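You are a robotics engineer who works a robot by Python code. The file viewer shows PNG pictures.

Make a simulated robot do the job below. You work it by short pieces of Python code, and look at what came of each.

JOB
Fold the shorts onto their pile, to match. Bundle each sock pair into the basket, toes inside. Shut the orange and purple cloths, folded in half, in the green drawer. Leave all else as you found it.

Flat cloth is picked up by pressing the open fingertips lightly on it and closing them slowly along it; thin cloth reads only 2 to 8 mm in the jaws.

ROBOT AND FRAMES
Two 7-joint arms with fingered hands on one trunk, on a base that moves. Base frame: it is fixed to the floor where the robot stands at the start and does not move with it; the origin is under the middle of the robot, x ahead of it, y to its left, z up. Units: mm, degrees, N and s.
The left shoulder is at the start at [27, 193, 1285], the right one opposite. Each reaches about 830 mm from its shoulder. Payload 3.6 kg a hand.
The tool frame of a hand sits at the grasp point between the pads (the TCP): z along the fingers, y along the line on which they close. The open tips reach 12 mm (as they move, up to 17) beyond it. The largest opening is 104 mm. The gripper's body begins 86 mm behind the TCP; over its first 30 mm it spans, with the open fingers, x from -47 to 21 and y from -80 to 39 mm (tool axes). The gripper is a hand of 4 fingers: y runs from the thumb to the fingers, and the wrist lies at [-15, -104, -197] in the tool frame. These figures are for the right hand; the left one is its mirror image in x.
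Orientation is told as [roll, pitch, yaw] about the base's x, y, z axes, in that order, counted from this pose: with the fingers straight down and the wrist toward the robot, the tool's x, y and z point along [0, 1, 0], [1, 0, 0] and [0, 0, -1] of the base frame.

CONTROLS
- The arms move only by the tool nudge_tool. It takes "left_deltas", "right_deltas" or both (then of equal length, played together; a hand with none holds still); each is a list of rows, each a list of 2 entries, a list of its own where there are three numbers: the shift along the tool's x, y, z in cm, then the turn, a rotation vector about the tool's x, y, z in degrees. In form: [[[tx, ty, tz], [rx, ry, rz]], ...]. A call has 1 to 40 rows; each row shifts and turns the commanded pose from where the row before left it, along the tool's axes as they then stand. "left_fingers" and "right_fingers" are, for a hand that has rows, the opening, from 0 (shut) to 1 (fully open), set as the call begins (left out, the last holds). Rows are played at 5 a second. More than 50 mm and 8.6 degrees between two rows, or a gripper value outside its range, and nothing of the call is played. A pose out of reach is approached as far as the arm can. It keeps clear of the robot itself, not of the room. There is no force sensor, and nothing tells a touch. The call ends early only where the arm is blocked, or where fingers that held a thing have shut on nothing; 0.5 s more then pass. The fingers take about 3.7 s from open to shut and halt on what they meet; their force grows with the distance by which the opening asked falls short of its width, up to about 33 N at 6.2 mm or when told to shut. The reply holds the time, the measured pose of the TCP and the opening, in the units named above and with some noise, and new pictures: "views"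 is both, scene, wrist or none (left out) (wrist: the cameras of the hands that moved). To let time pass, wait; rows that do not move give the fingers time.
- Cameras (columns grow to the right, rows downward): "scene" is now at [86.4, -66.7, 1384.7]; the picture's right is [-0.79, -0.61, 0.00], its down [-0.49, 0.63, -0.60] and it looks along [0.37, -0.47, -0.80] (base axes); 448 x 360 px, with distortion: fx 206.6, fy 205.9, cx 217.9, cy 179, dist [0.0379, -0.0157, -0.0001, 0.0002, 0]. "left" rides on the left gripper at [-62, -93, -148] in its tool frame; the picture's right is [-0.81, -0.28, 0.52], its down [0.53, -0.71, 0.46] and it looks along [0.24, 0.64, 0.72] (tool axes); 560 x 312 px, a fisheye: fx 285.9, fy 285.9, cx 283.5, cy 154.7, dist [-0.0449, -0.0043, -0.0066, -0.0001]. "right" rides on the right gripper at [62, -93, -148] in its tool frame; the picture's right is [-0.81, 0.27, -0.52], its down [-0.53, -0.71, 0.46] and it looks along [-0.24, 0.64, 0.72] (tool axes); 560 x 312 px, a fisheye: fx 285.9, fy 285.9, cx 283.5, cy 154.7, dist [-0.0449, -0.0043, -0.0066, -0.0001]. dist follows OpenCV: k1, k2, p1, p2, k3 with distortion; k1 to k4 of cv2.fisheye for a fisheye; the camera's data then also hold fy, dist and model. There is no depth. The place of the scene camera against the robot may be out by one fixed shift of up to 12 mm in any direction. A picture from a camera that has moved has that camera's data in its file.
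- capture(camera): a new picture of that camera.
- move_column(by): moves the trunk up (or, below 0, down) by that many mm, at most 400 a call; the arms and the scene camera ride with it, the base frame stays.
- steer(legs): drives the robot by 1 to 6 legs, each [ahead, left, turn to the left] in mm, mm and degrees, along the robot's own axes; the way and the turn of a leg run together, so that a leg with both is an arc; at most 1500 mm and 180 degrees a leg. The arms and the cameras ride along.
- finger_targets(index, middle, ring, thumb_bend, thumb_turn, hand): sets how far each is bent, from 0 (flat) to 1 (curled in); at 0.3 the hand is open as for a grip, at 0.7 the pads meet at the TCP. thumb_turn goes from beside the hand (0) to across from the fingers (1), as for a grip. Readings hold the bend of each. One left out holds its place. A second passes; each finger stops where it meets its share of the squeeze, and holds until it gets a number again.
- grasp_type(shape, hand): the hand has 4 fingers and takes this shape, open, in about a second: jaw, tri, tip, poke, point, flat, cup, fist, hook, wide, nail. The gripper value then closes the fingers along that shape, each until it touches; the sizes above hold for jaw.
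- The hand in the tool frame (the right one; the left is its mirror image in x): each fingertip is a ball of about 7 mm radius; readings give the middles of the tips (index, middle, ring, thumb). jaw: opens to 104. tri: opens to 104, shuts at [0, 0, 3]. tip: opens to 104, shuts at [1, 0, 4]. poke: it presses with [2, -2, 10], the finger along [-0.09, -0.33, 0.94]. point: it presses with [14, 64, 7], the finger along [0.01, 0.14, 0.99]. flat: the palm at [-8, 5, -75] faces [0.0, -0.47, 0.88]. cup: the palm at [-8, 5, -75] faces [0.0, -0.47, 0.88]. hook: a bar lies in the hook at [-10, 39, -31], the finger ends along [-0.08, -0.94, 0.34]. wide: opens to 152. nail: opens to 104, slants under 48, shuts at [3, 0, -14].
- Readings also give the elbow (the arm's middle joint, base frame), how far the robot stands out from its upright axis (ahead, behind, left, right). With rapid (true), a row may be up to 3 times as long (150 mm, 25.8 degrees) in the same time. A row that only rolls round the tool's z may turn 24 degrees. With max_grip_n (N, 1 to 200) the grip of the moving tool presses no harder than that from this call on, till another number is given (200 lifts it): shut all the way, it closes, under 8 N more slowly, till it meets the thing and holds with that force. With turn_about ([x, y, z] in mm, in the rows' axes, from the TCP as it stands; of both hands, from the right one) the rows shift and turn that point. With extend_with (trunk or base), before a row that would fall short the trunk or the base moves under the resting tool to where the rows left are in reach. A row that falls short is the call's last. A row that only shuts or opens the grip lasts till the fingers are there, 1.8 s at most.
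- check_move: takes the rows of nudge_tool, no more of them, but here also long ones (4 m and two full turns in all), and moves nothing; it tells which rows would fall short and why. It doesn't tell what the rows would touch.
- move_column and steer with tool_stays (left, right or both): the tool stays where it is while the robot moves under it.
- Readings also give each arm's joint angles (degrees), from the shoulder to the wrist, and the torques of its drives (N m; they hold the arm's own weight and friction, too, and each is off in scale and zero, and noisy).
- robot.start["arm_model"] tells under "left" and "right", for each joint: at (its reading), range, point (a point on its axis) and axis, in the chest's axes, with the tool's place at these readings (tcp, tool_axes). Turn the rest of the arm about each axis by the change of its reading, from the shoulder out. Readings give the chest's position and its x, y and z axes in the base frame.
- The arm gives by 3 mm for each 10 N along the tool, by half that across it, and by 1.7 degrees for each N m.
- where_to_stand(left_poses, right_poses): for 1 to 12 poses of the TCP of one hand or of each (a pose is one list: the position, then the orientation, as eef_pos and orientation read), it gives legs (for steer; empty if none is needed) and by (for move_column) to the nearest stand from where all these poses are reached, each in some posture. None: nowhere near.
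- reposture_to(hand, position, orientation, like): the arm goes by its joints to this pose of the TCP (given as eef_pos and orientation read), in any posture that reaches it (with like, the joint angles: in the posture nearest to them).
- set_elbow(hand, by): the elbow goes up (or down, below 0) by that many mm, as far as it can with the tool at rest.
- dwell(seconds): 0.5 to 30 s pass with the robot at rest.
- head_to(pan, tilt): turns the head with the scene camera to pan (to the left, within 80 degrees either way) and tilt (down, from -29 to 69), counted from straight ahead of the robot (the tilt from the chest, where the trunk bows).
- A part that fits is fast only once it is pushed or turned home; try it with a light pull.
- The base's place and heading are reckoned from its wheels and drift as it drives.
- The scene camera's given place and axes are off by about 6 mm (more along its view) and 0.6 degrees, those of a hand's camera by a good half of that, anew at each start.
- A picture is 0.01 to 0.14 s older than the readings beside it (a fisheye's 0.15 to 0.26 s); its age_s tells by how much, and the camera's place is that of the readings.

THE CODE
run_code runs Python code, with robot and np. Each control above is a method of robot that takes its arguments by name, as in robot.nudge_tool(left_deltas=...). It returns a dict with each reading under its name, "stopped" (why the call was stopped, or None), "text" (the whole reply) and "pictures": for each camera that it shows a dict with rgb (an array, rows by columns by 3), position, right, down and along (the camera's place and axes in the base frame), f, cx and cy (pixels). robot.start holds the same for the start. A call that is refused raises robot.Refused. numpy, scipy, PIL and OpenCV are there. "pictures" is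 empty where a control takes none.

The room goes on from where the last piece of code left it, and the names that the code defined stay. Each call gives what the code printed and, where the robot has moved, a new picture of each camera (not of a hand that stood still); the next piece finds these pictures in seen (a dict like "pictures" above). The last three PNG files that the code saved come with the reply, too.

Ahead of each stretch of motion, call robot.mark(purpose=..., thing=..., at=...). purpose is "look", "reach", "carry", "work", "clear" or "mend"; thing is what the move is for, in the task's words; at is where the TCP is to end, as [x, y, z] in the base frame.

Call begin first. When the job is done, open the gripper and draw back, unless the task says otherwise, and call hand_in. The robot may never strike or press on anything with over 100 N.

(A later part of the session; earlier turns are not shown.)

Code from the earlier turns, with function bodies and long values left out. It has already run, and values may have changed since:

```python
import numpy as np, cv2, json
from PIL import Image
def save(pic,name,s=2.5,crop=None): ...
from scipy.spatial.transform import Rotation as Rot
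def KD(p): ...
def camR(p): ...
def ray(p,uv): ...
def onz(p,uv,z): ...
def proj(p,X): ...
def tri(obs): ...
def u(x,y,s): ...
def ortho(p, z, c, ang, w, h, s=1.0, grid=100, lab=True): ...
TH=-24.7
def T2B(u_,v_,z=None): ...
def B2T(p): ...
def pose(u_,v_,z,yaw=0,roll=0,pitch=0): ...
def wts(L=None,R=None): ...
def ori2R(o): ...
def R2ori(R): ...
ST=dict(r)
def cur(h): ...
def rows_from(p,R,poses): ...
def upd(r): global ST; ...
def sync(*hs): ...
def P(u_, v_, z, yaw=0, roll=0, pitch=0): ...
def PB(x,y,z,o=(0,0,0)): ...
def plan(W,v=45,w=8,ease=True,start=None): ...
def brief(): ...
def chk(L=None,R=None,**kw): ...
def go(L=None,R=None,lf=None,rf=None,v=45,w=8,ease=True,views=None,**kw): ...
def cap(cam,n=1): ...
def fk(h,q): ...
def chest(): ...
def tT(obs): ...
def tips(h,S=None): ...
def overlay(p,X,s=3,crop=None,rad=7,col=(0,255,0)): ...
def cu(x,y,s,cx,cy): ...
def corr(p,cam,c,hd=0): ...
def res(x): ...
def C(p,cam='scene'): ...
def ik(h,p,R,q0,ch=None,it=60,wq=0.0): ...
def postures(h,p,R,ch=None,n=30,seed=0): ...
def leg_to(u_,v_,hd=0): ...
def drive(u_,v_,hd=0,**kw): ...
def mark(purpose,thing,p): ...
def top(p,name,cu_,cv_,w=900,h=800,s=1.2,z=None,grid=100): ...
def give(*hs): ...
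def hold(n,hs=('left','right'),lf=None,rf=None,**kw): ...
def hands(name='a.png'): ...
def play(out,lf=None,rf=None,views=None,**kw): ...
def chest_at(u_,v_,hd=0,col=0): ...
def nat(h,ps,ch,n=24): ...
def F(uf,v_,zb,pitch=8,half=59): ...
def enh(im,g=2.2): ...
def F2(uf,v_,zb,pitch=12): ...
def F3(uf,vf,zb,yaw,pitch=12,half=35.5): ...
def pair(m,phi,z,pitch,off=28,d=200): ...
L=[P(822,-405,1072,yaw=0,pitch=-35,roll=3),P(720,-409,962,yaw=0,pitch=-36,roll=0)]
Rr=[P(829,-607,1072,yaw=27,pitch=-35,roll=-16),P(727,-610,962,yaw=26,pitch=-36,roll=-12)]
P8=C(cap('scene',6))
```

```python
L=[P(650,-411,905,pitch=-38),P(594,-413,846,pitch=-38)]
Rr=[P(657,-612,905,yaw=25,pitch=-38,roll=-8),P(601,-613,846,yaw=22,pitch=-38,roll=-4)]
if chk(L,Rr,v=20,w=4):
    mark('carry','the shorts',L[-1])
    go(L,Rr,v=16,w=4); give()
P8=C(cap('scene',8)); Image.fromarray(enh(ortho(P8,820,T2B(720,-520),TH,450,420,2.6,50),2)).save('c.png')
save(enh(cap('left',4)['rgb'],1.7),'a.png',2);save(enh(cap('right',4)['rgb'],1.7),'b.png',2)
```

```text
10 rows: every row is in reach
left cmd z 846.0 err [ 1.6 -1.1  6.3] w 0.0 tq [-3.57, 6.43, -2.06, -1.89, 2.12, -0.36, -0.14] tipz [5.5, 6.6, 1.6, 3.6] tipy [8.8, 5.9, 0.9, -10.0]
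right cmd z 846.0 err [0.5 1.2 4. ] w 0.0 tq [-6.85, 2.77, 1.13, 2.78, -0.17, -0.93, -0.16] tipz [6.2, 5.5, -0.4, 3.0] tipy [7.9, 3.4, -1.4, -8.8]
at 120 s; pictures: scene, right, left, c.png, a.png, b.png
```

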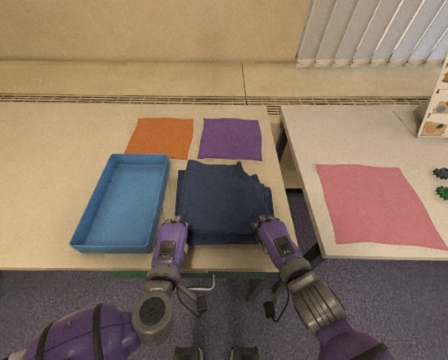

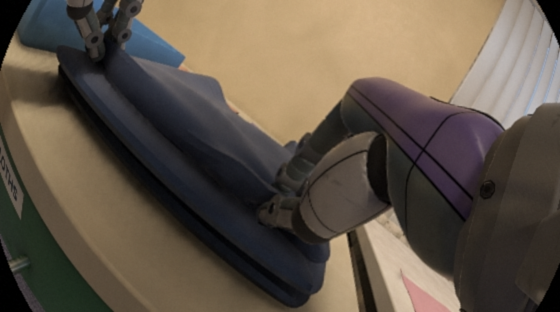

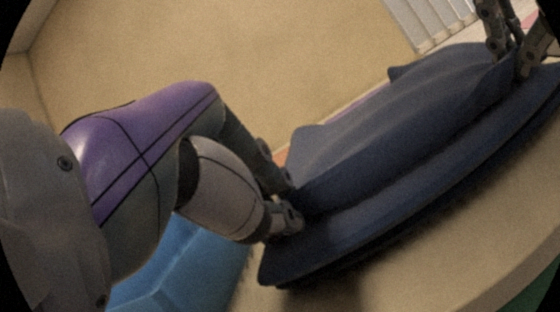

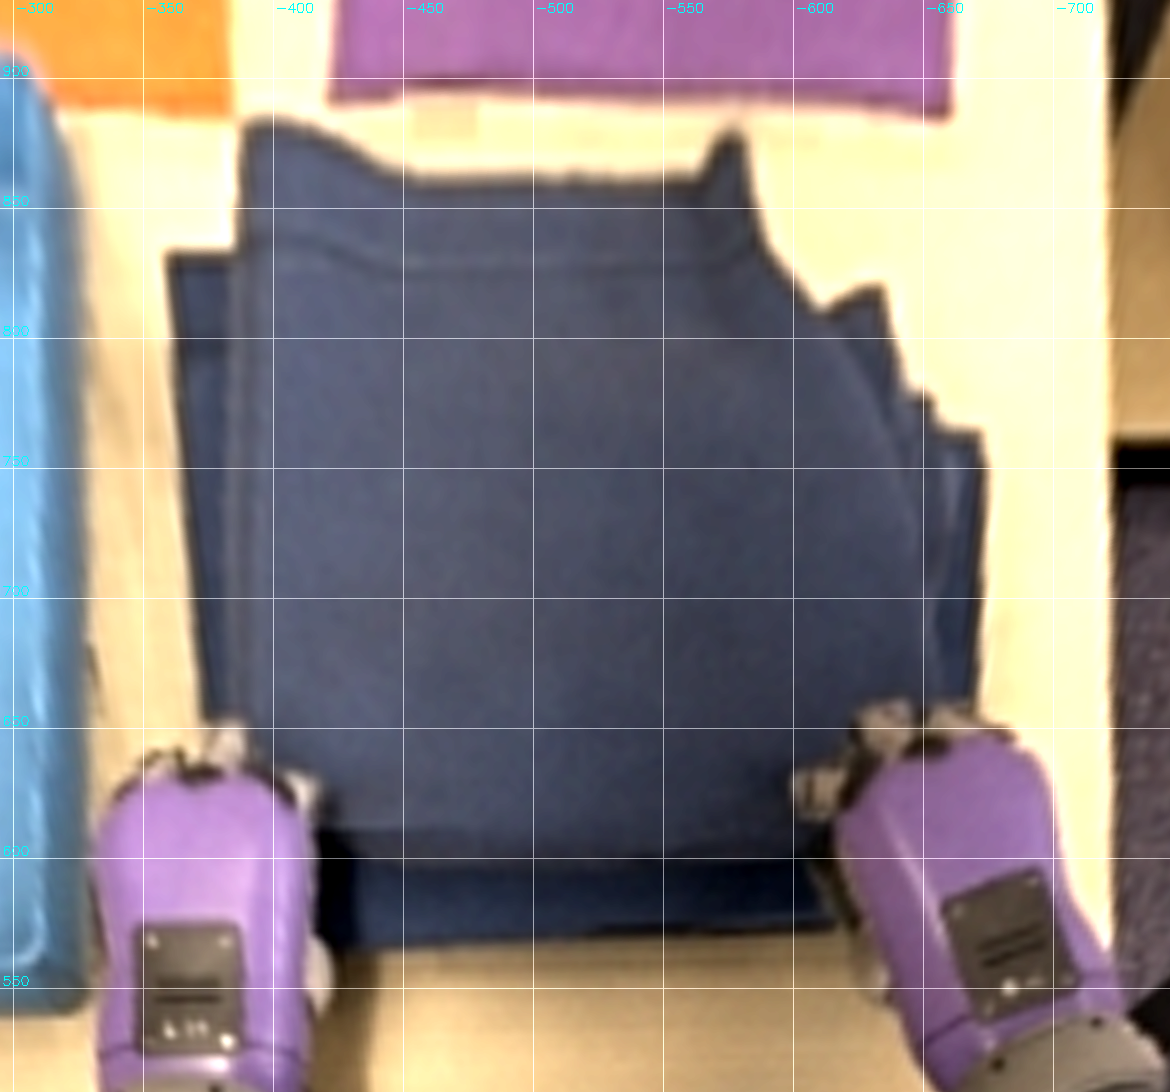

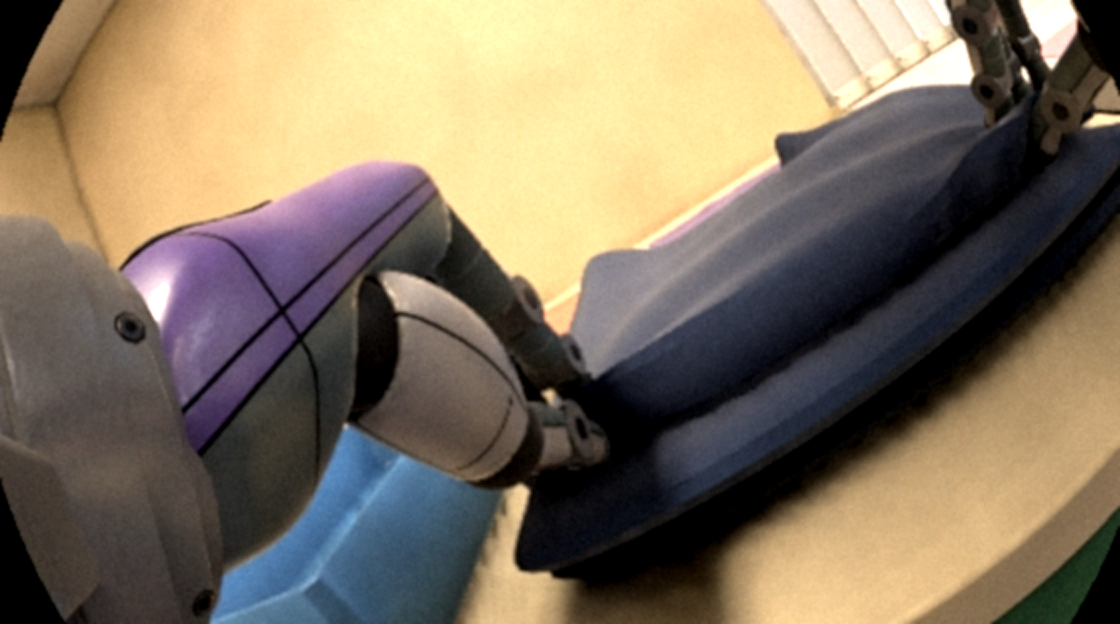

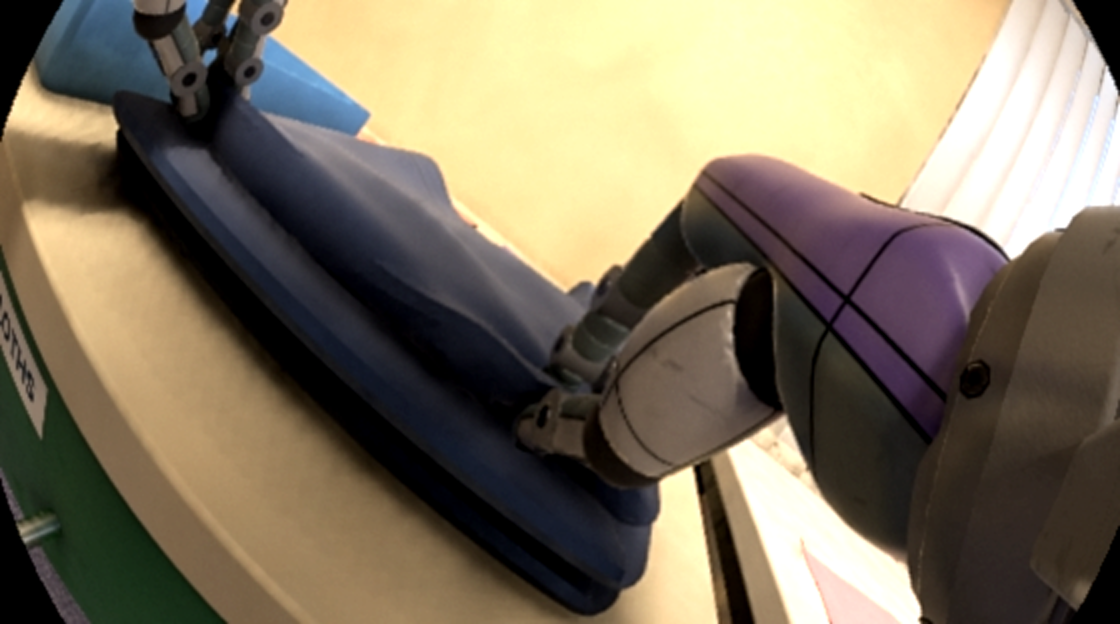

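```python
L=[P(592,-411,860,pitch=-38),P(570,-405,858,pitch=-42)]
Rr=[P(599,-611,860,yaw=20,pitch=-38,roll=-3),P(585,-605,858,yaw=16,pitch=-42,roll=0)]
if chk(L,Rr,v=8,w=3):
    mark('carry','the shorts',L[-1])
    go(L,Rr,v=8,w=3); give()
P8=C(cap('scene',8)); Image.fromarray(enh(ortho(P8,840,T2B(720,-520),TH,450,420,2.6,50),2)).save('c.png')
save(enh(cap('left',4)['rgb'],1.7),'a.png',2);save(enh(cap('right',4)['rgb'],1.7),'b.png',2)
```

```text
6 rows: every row is in reach
left cmd z 858.0 err [-0.2 -2.   0.4] w 0.0 tq [0.33, 5.31, 1.15, 4.48, -0.5, -0.69, 0.05] tipz [6.2, 6.6, 1.6, 4.1] tipy [8.0, 5.9, 0.9, -8.9]
right cmd z 858.0 err [-0.3  0.2  0.4] w 0.0 tq [-1.36, 1.69, 1.25, 7.12, 0.06, 0.56, -0.05] tipz [6.2, 5.5, -0.4, 3.0] tipy [7.9, 3.4, -1.4, -8.8]
at 122 s; pictures: scene, right, left, c.png, a.png, b.png
```

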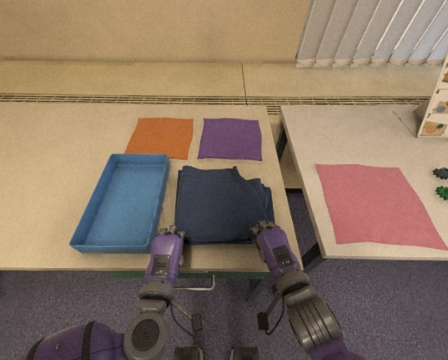

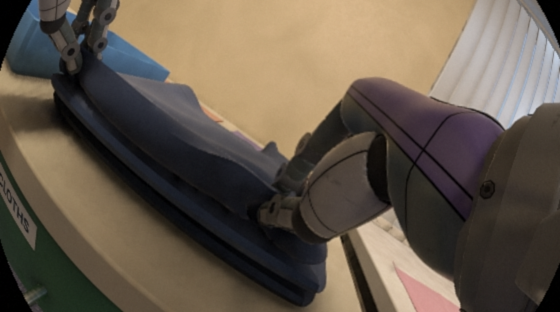

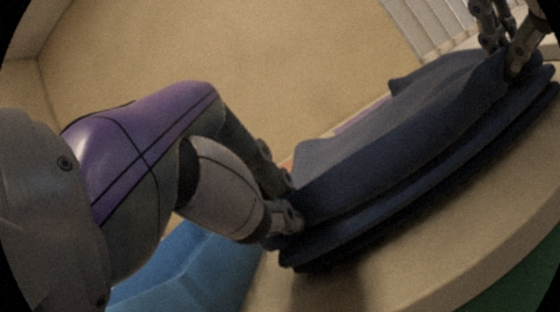

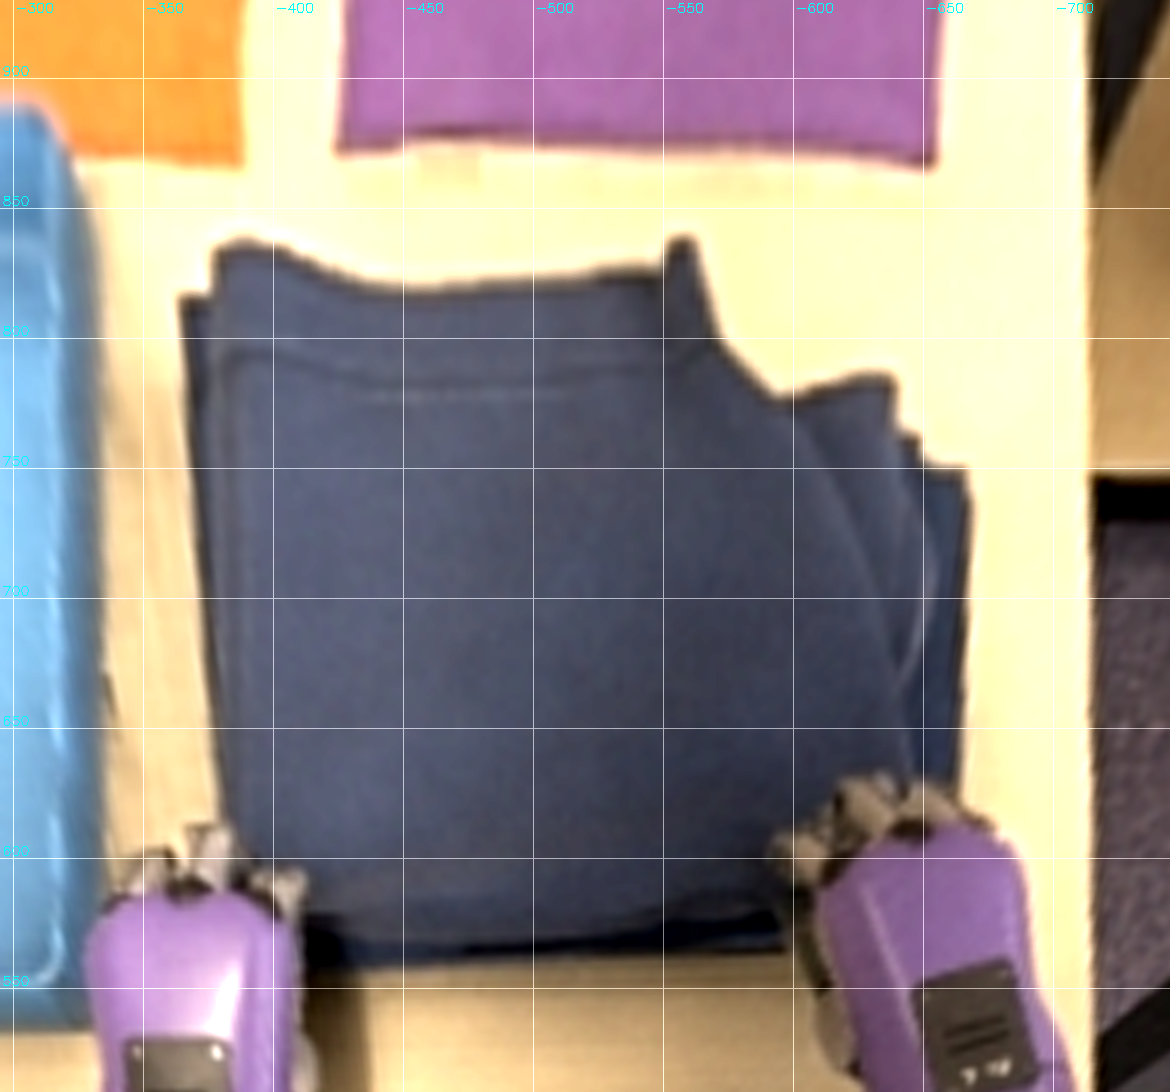

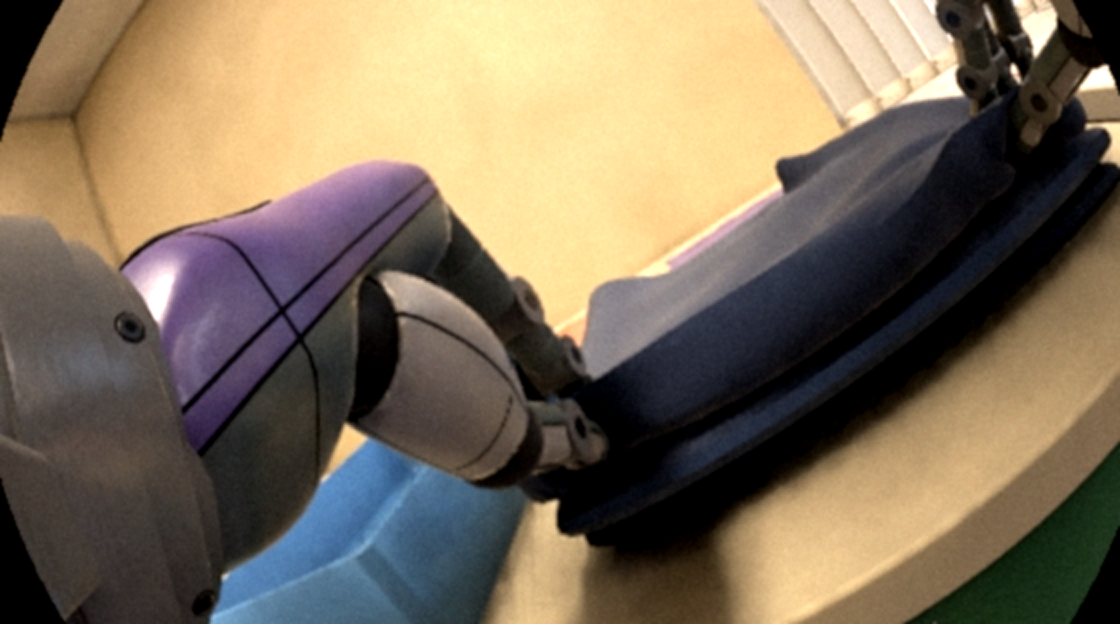

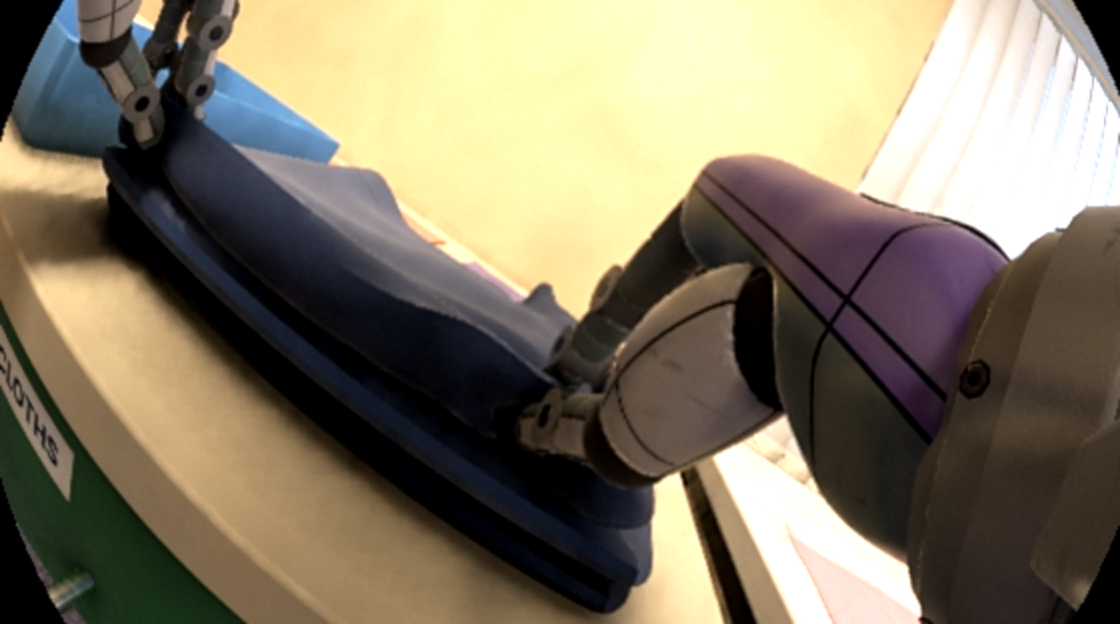

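```python
mark('clear','the shorts',P(535,-405,915))
out=plan({'left':[P(565,-405,866,pitch=-42)],'right':[P(580,-606,866,yaw=16,pitch=-42)]},v=1.7,ease=False)
play(out,.4,.4); give()
L=[P(548,-405,890,pitch=-38),P(545,-400,925,pitch=-28)];Rr=[P(564,-611,890,yaw=16,pitch=-38),P(560,-615,925,yaw=12,pitch=-28)]
if chk(L,Rr,v=16,w=4): go(L,Rr,v=16,w=4)
P8=C(cap('scene',8)); Image.fromarray(enh(ortho(P8,845,T2B(700,-520),TH,450,420,2.6,50),2)).save('c.png')
save(enh(cap('left',4)['rgb'],1.7),'a.png',2);save(enh(cap('right',4)['rgb'],1.7),'b.png',2)
```

```text
left cmd z 866.0 err [ 0.2  0.3 -0.3] w 42.6 tq [2.24, 3.43, 1.28, 6.99, -1.07, -0.03, 0.27] tipz [3.5, 4.7, -0.4, 3.0] tipy [28.5, 27.7, 29.4, -28.9]
right cmd z 866.0 err [-0.5  0.   0.7] w 41.4 tq [-2.18, 1.51, 0.62, 7.79, 0.0, 0.89, -0.07] tipz [3.4, 4.2, 0.1, 2.9] tipy [27.3, 28.2, 27.5, -29.1]
6 rows: every row is in reach
at 125 s; pictures: scene, right, left, c.png, a.png, b.png
```

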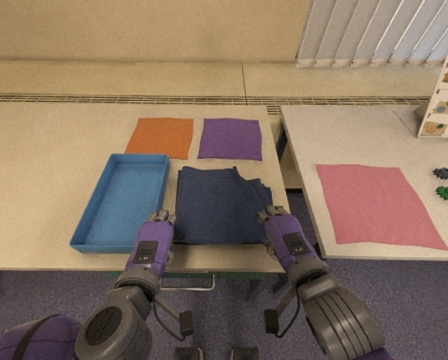

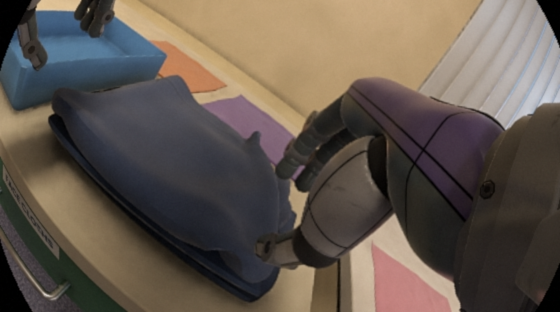

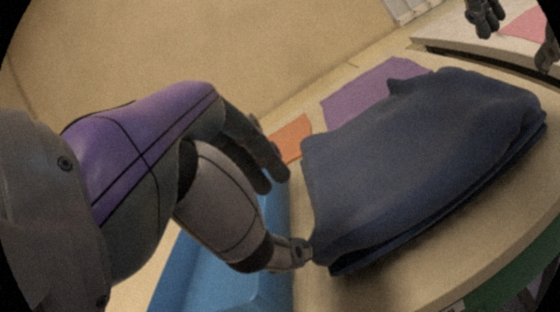

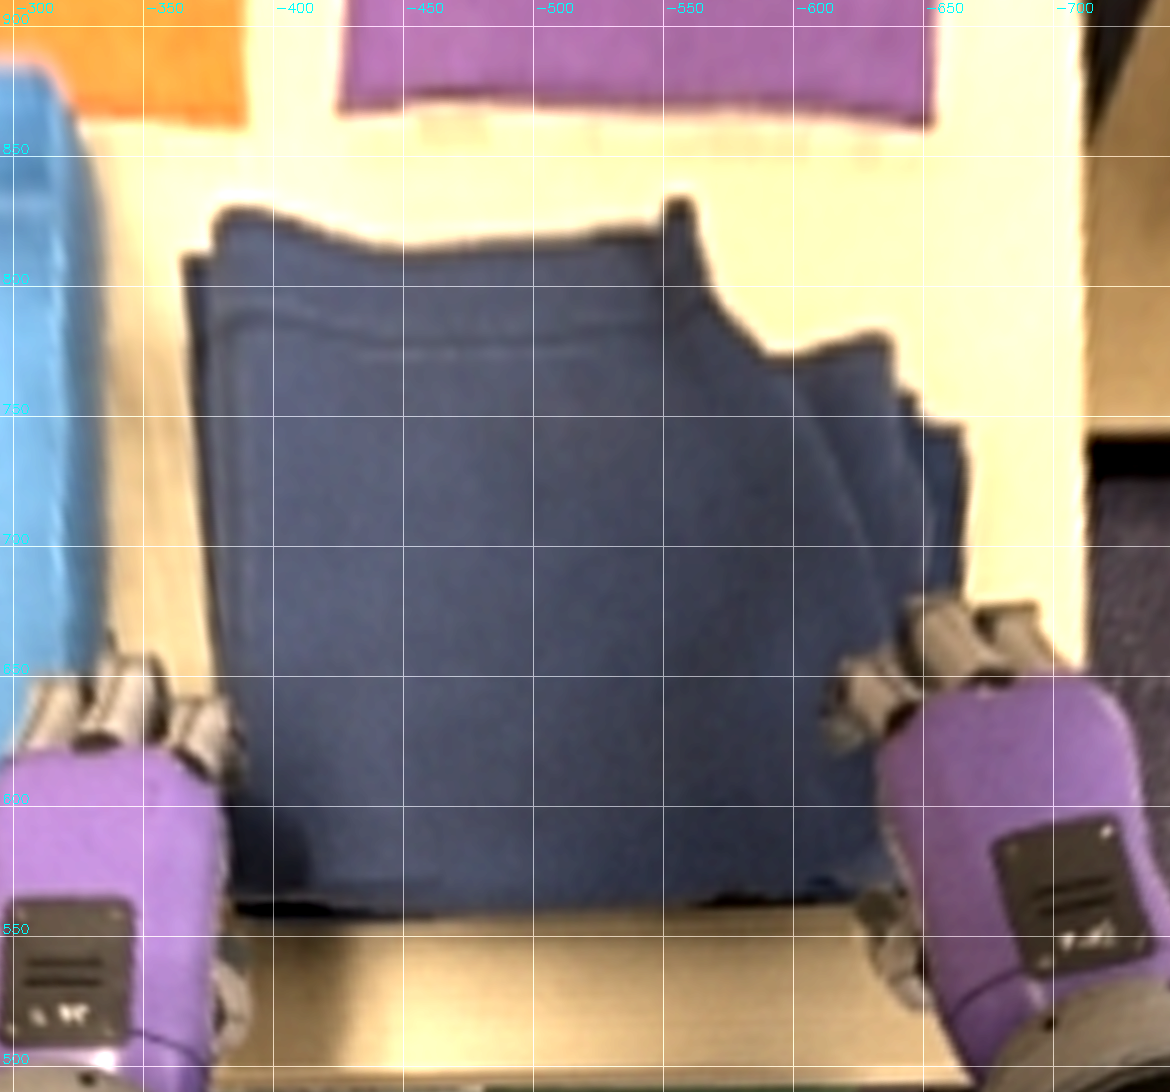

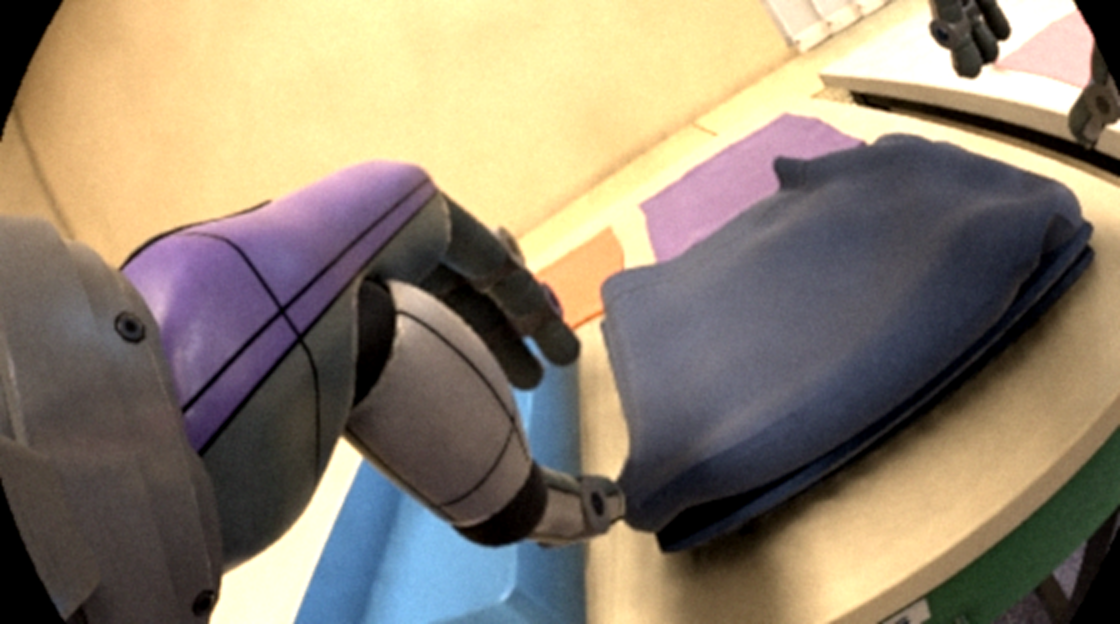

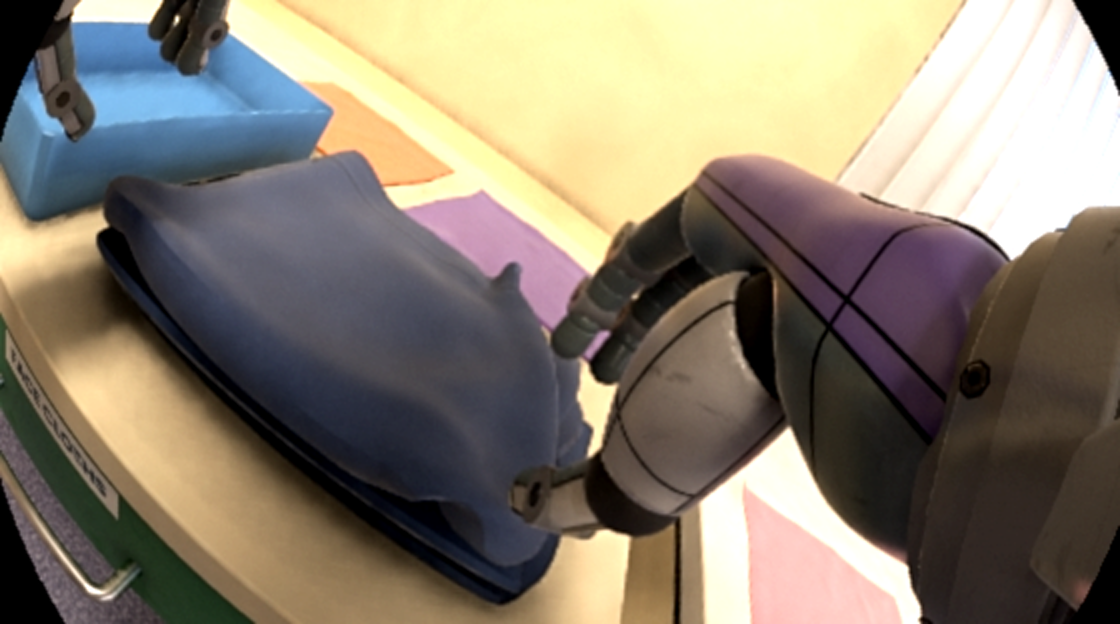

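```python
a=C(cap('left',8),'left');b=C(cap('right',8),'right')
print('dog-ear',tT([(a,u(778,157,2)),(b,u(515,262,2))]))
print('tube',tT([(a,u(608,279,2)),(b,u(357,152,2))]))
def onv(p,uv,v_):
    d=B2T(ray(p,uv));o=B2T(p['position']); return (o+d*((v_-o[1])/d[:,1:2])).round()
def onu(p,uv,u_):
    d=B2T(ray(p,uv));o=B2T(p['position']); return (o+d*((u_-o[0])/d[:,0:1])).round()
print('right bulge',onv(a,[u(905,134,2),u(1000,160,2),u(1060,185,2)],-610))
print('left edge',onv(b,[u(120,177,2),u(190,184,2),u(280,165,2),u(357,152,2)],-388))
print('pile corner',tT([(a,u(662,545,2)),(b,u(100,238,2))]))
save(enh(a['rgb'],2),'a.png',4.5,crop=(280,30,560,312));save(enh(b['rgb'],2),'b.png',4,crop=(0,40,320,312))
```

```text
dog-ear ([795.2, -556.3, 873.3], [1.9, 1.9])
tube ([811.7, -394.6, 860.1], [1.8, 1.8])
right bulge [[ 684. -610.  883.]
 [ 592. -610.  887.]
 [ 550. -610.  886.]]
left edge [[ 569. -388.  863.]
 [ 629. -388.  849.]
 [ 719. -388.  851.]
 [ 826. -388.  853.]]
pile corner ([569.0, -384.0, 825.3], [1.7, 1.7])
at 125 s; pictures: a.png, b.png
```

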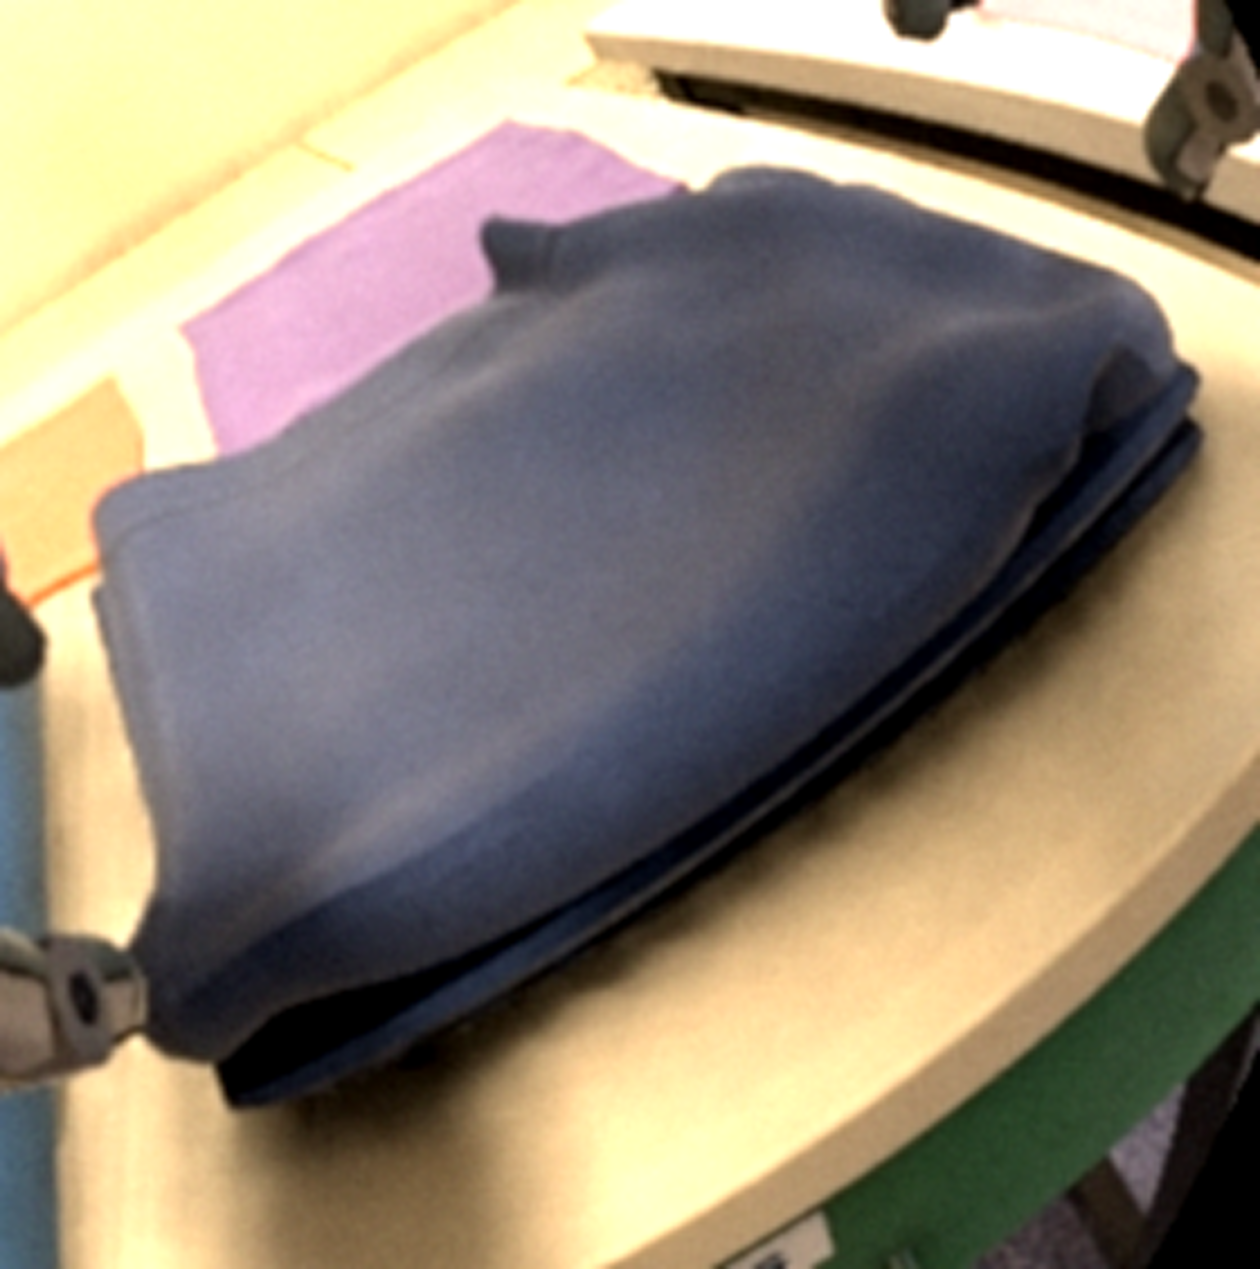

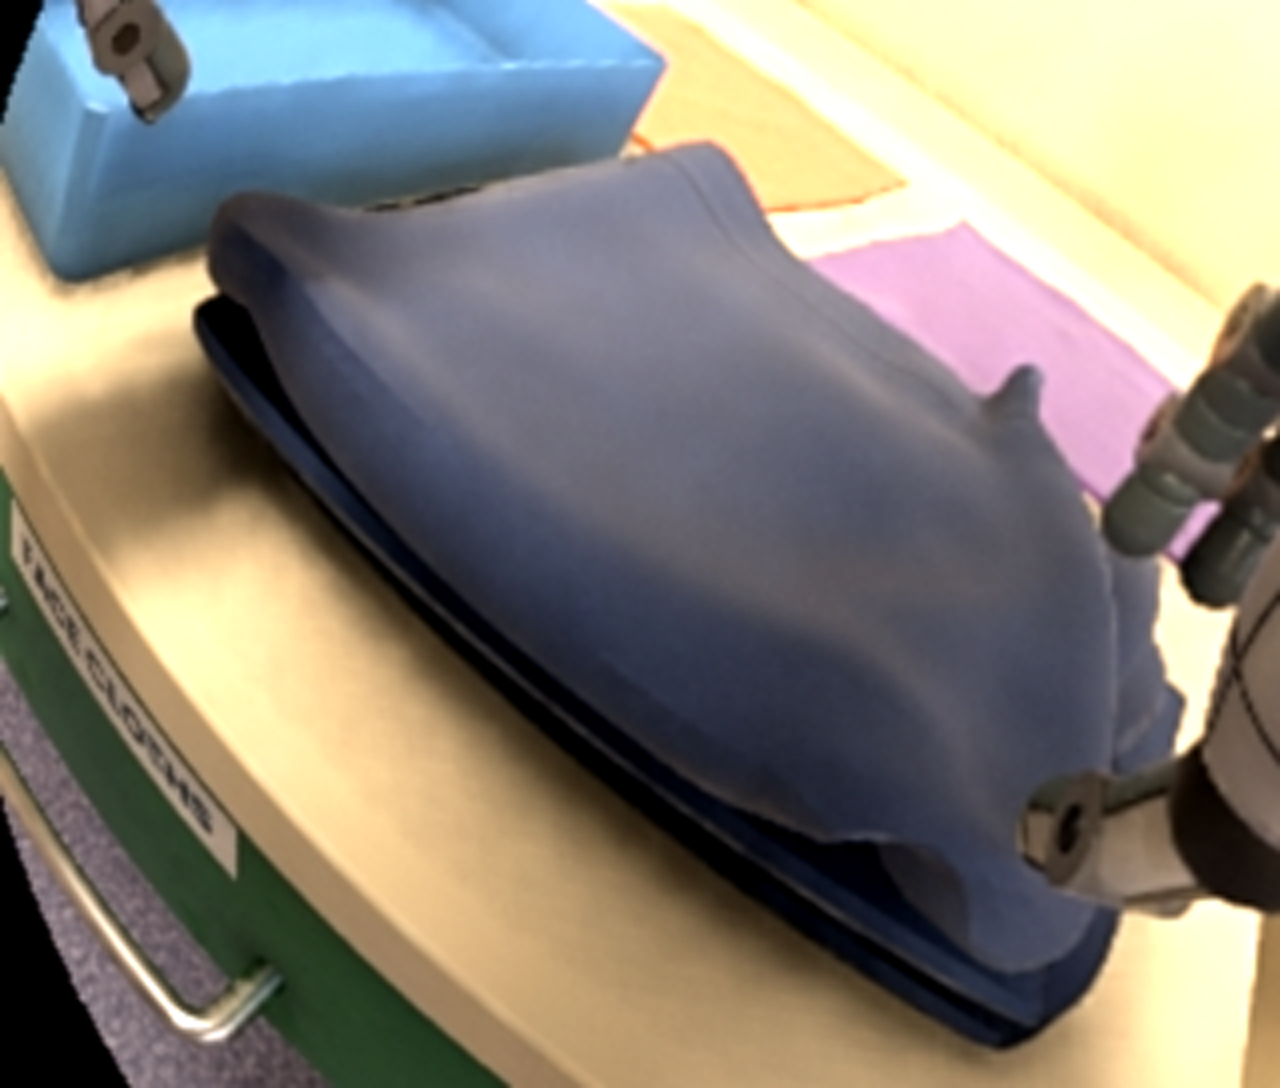

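```python
def F4(uf,vf,zb,yaw=10): return F3(uf,vf,zb,yaw,12,28)
Rr=[F4(730,-545,905),F4(796,-510,862),F4(800,-522,845),F4(812,-572,843),F4(785,-600,890),F4(748,-624,880),F4(746,-624,836)]
if chk(R=Rr,v=30):
    mark('work','smooth the shorts on the pile',Rr[-1])
    go(R=Rr,v=[36,24,10,11,20,20,11]); give('right')
P8=C(cap('scene',8)); Image.fromarray(enh(ortho(P8,845,T2B(700,-520),TH,450,420,2.6,50),2)).save('c.png')
save(enh(cap('left',6)['rgb'],2),'a.png',4.5,crop=(280,30,560,312));save(enh(cap('right',4)['rgb'],1.7),'b.png',2)
```

```text
17 rows: every row is in reach
right cmd z 852.7 err [0.  0.4 2.2] w 41.2 tq [14.15, 3.19, 3.59, 5.69, -0.34, 0.34, -0.05] tipz [3.6, 4.3, 0.1, 2.9] tipy [26.8, 26.9, 29.2, -29.1]
at 131 s; pictures: scene, right, c.png, a.png, b.png
```

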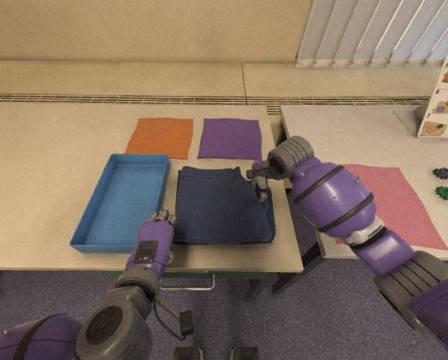

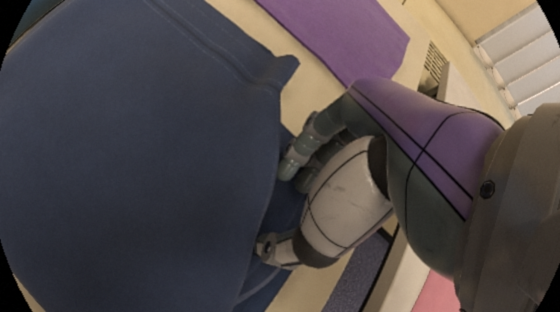

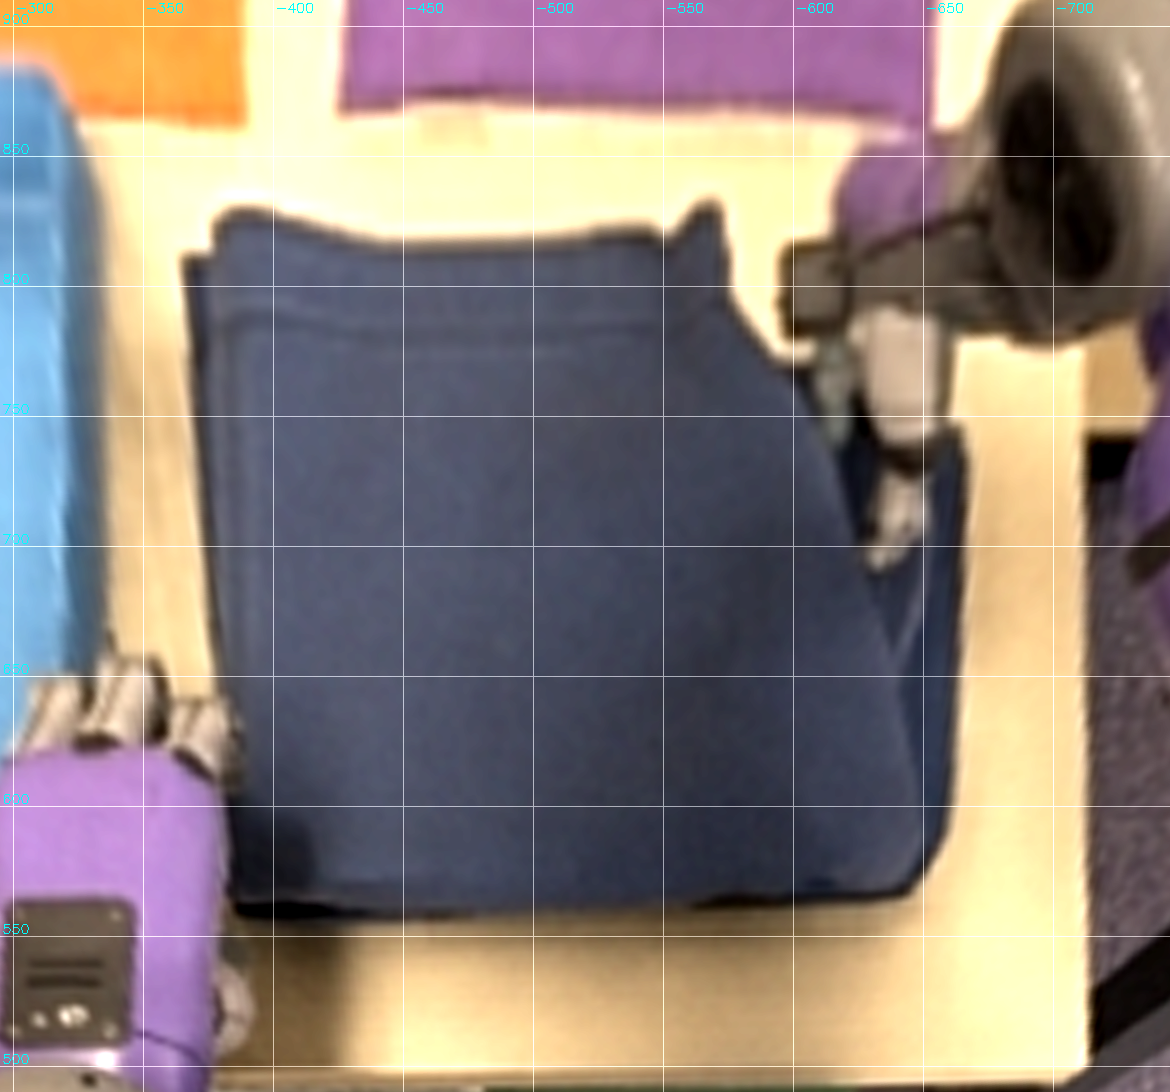

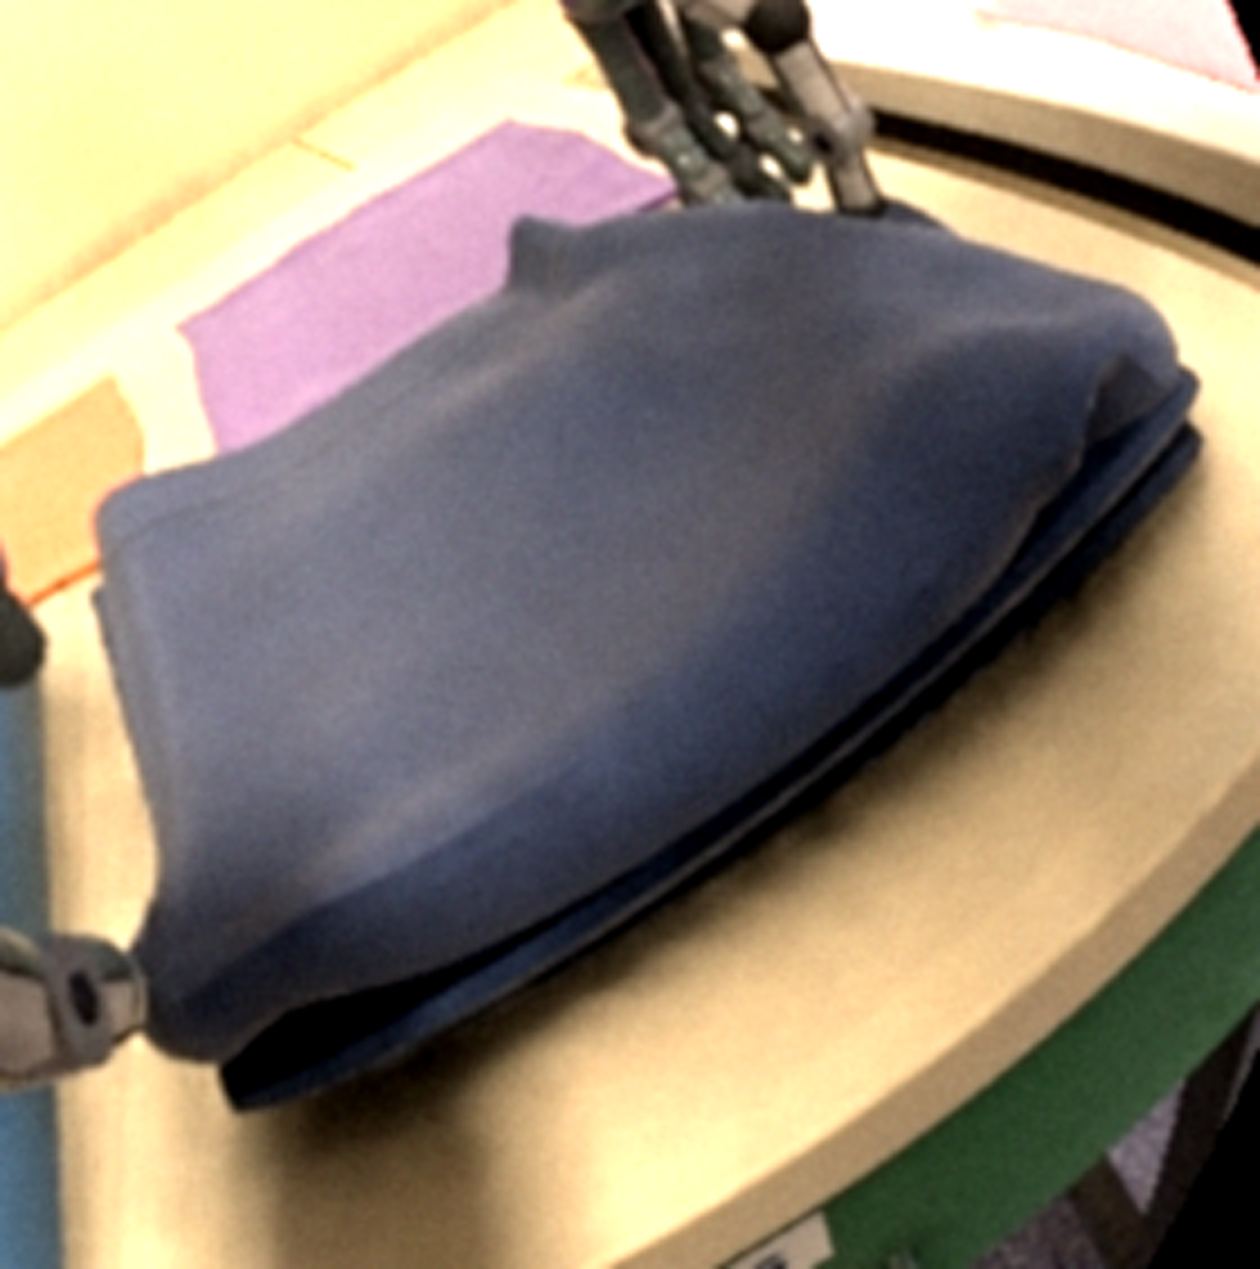

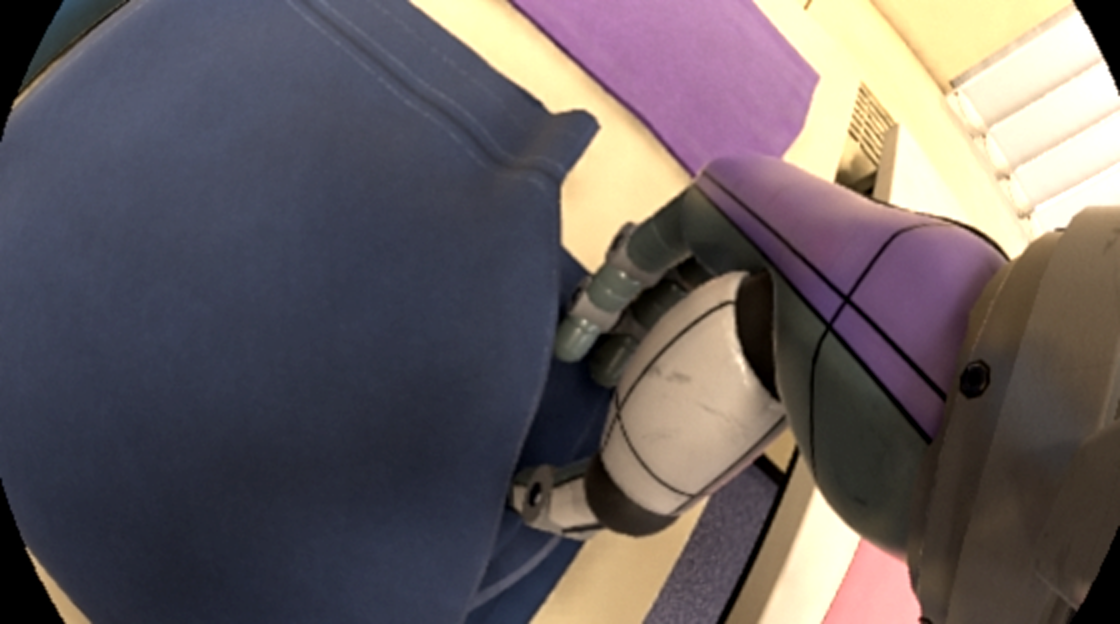

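```python
mark('work','smooth the shorts on the pile',F4(746,-649,836))
go(R=[F4(746,-649,836.5),F4(746,-650,885)],v=[7,18],ease=False)
def RB(x,y,z,yaw=0,pitch=0,roll=0):
    b=ST['robot x, y, heading']; Rz=Rot.from_euler('z',b[2],degrees=True).as_matrix()
    return (np.array([b[0],b[1],0])+Rz@np.array([x,y,z],float),Rz@ori2R([roll,pitch,yaw]))
P8=C(cap('scene',8)); Image.fromarray(enh(ortho(P8,845,T2B(700,-520),TH,450,420,2.6,50),2)).save('c.png')
save(enh(cap('left',6)['rgb'],2),'a.png',4.5,crop=(280,30,560,312));save(enh(cap('right',4)['rgb'],1.7),'b.png',2)
for st in ((410,470,0,-120),(400,470,0,0)):
    ch=chest_at(*st); print(st)
    for nm,pr,pl in (('red2',(1010,455),(1053,775)),('red1',(768,455),(797,777)),('dark2',(884,465),(930,781)),('dark1',(645,465),(676,783))):
        print(' ',nm,nat('right',P(*pr,812,yaw=62),ch,10)[:1],nat('left',P(*pl,812,yaw=-73),ch,10)[:1])
```

```text
(410, 470, 0, -120)
  red2 [(41, [81, 18, -49, 72, 63, -66, -27], [731, 200, 980])] []
  red1 [(12, [40, 24, -34, 132, 38, -87, -9], [562, 165, 873])] [(35, [30, 77, -18, 109, 105, -58, -63], [511, 964, 1075])]
  dark2 [(37, [64, 27, -47, 107, 51, -73, -9], [665, 156, 930])] [(41, [70, 55, -40, 77, 98, -74, -68], [626, 909, 1022])]
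  dark1 [] [(17, [-18, 54, 35, 127, 94, -73, -66], [373, 924, 1020])]
(400, 470, 0, 0)
  red2 [] []
  red1 [(27, [15, 4, -18, 103, 30, -75, -43], [460, 262, 974])] [(47, [26, 48, -21, 79, 87, -68, -78], [501, 888, 1081])]
  dark2 [(23, [36, 0, -18, 75, 34, -70, -48], [570, 284, 1007])] [(16, [66, 27, -34, 18, 85, -73, -103], [670, 788, 1132])]
  dark1 [(22, [-7, 6, -22, 122, 21, -72, -42], [342, 257, 985])] [(43, [-7, 60, -7, 101, 93, -55, -77], [398, 930, 1125])]
at 133 s; pictures: scene, right, c.png, a.png, b.png
```

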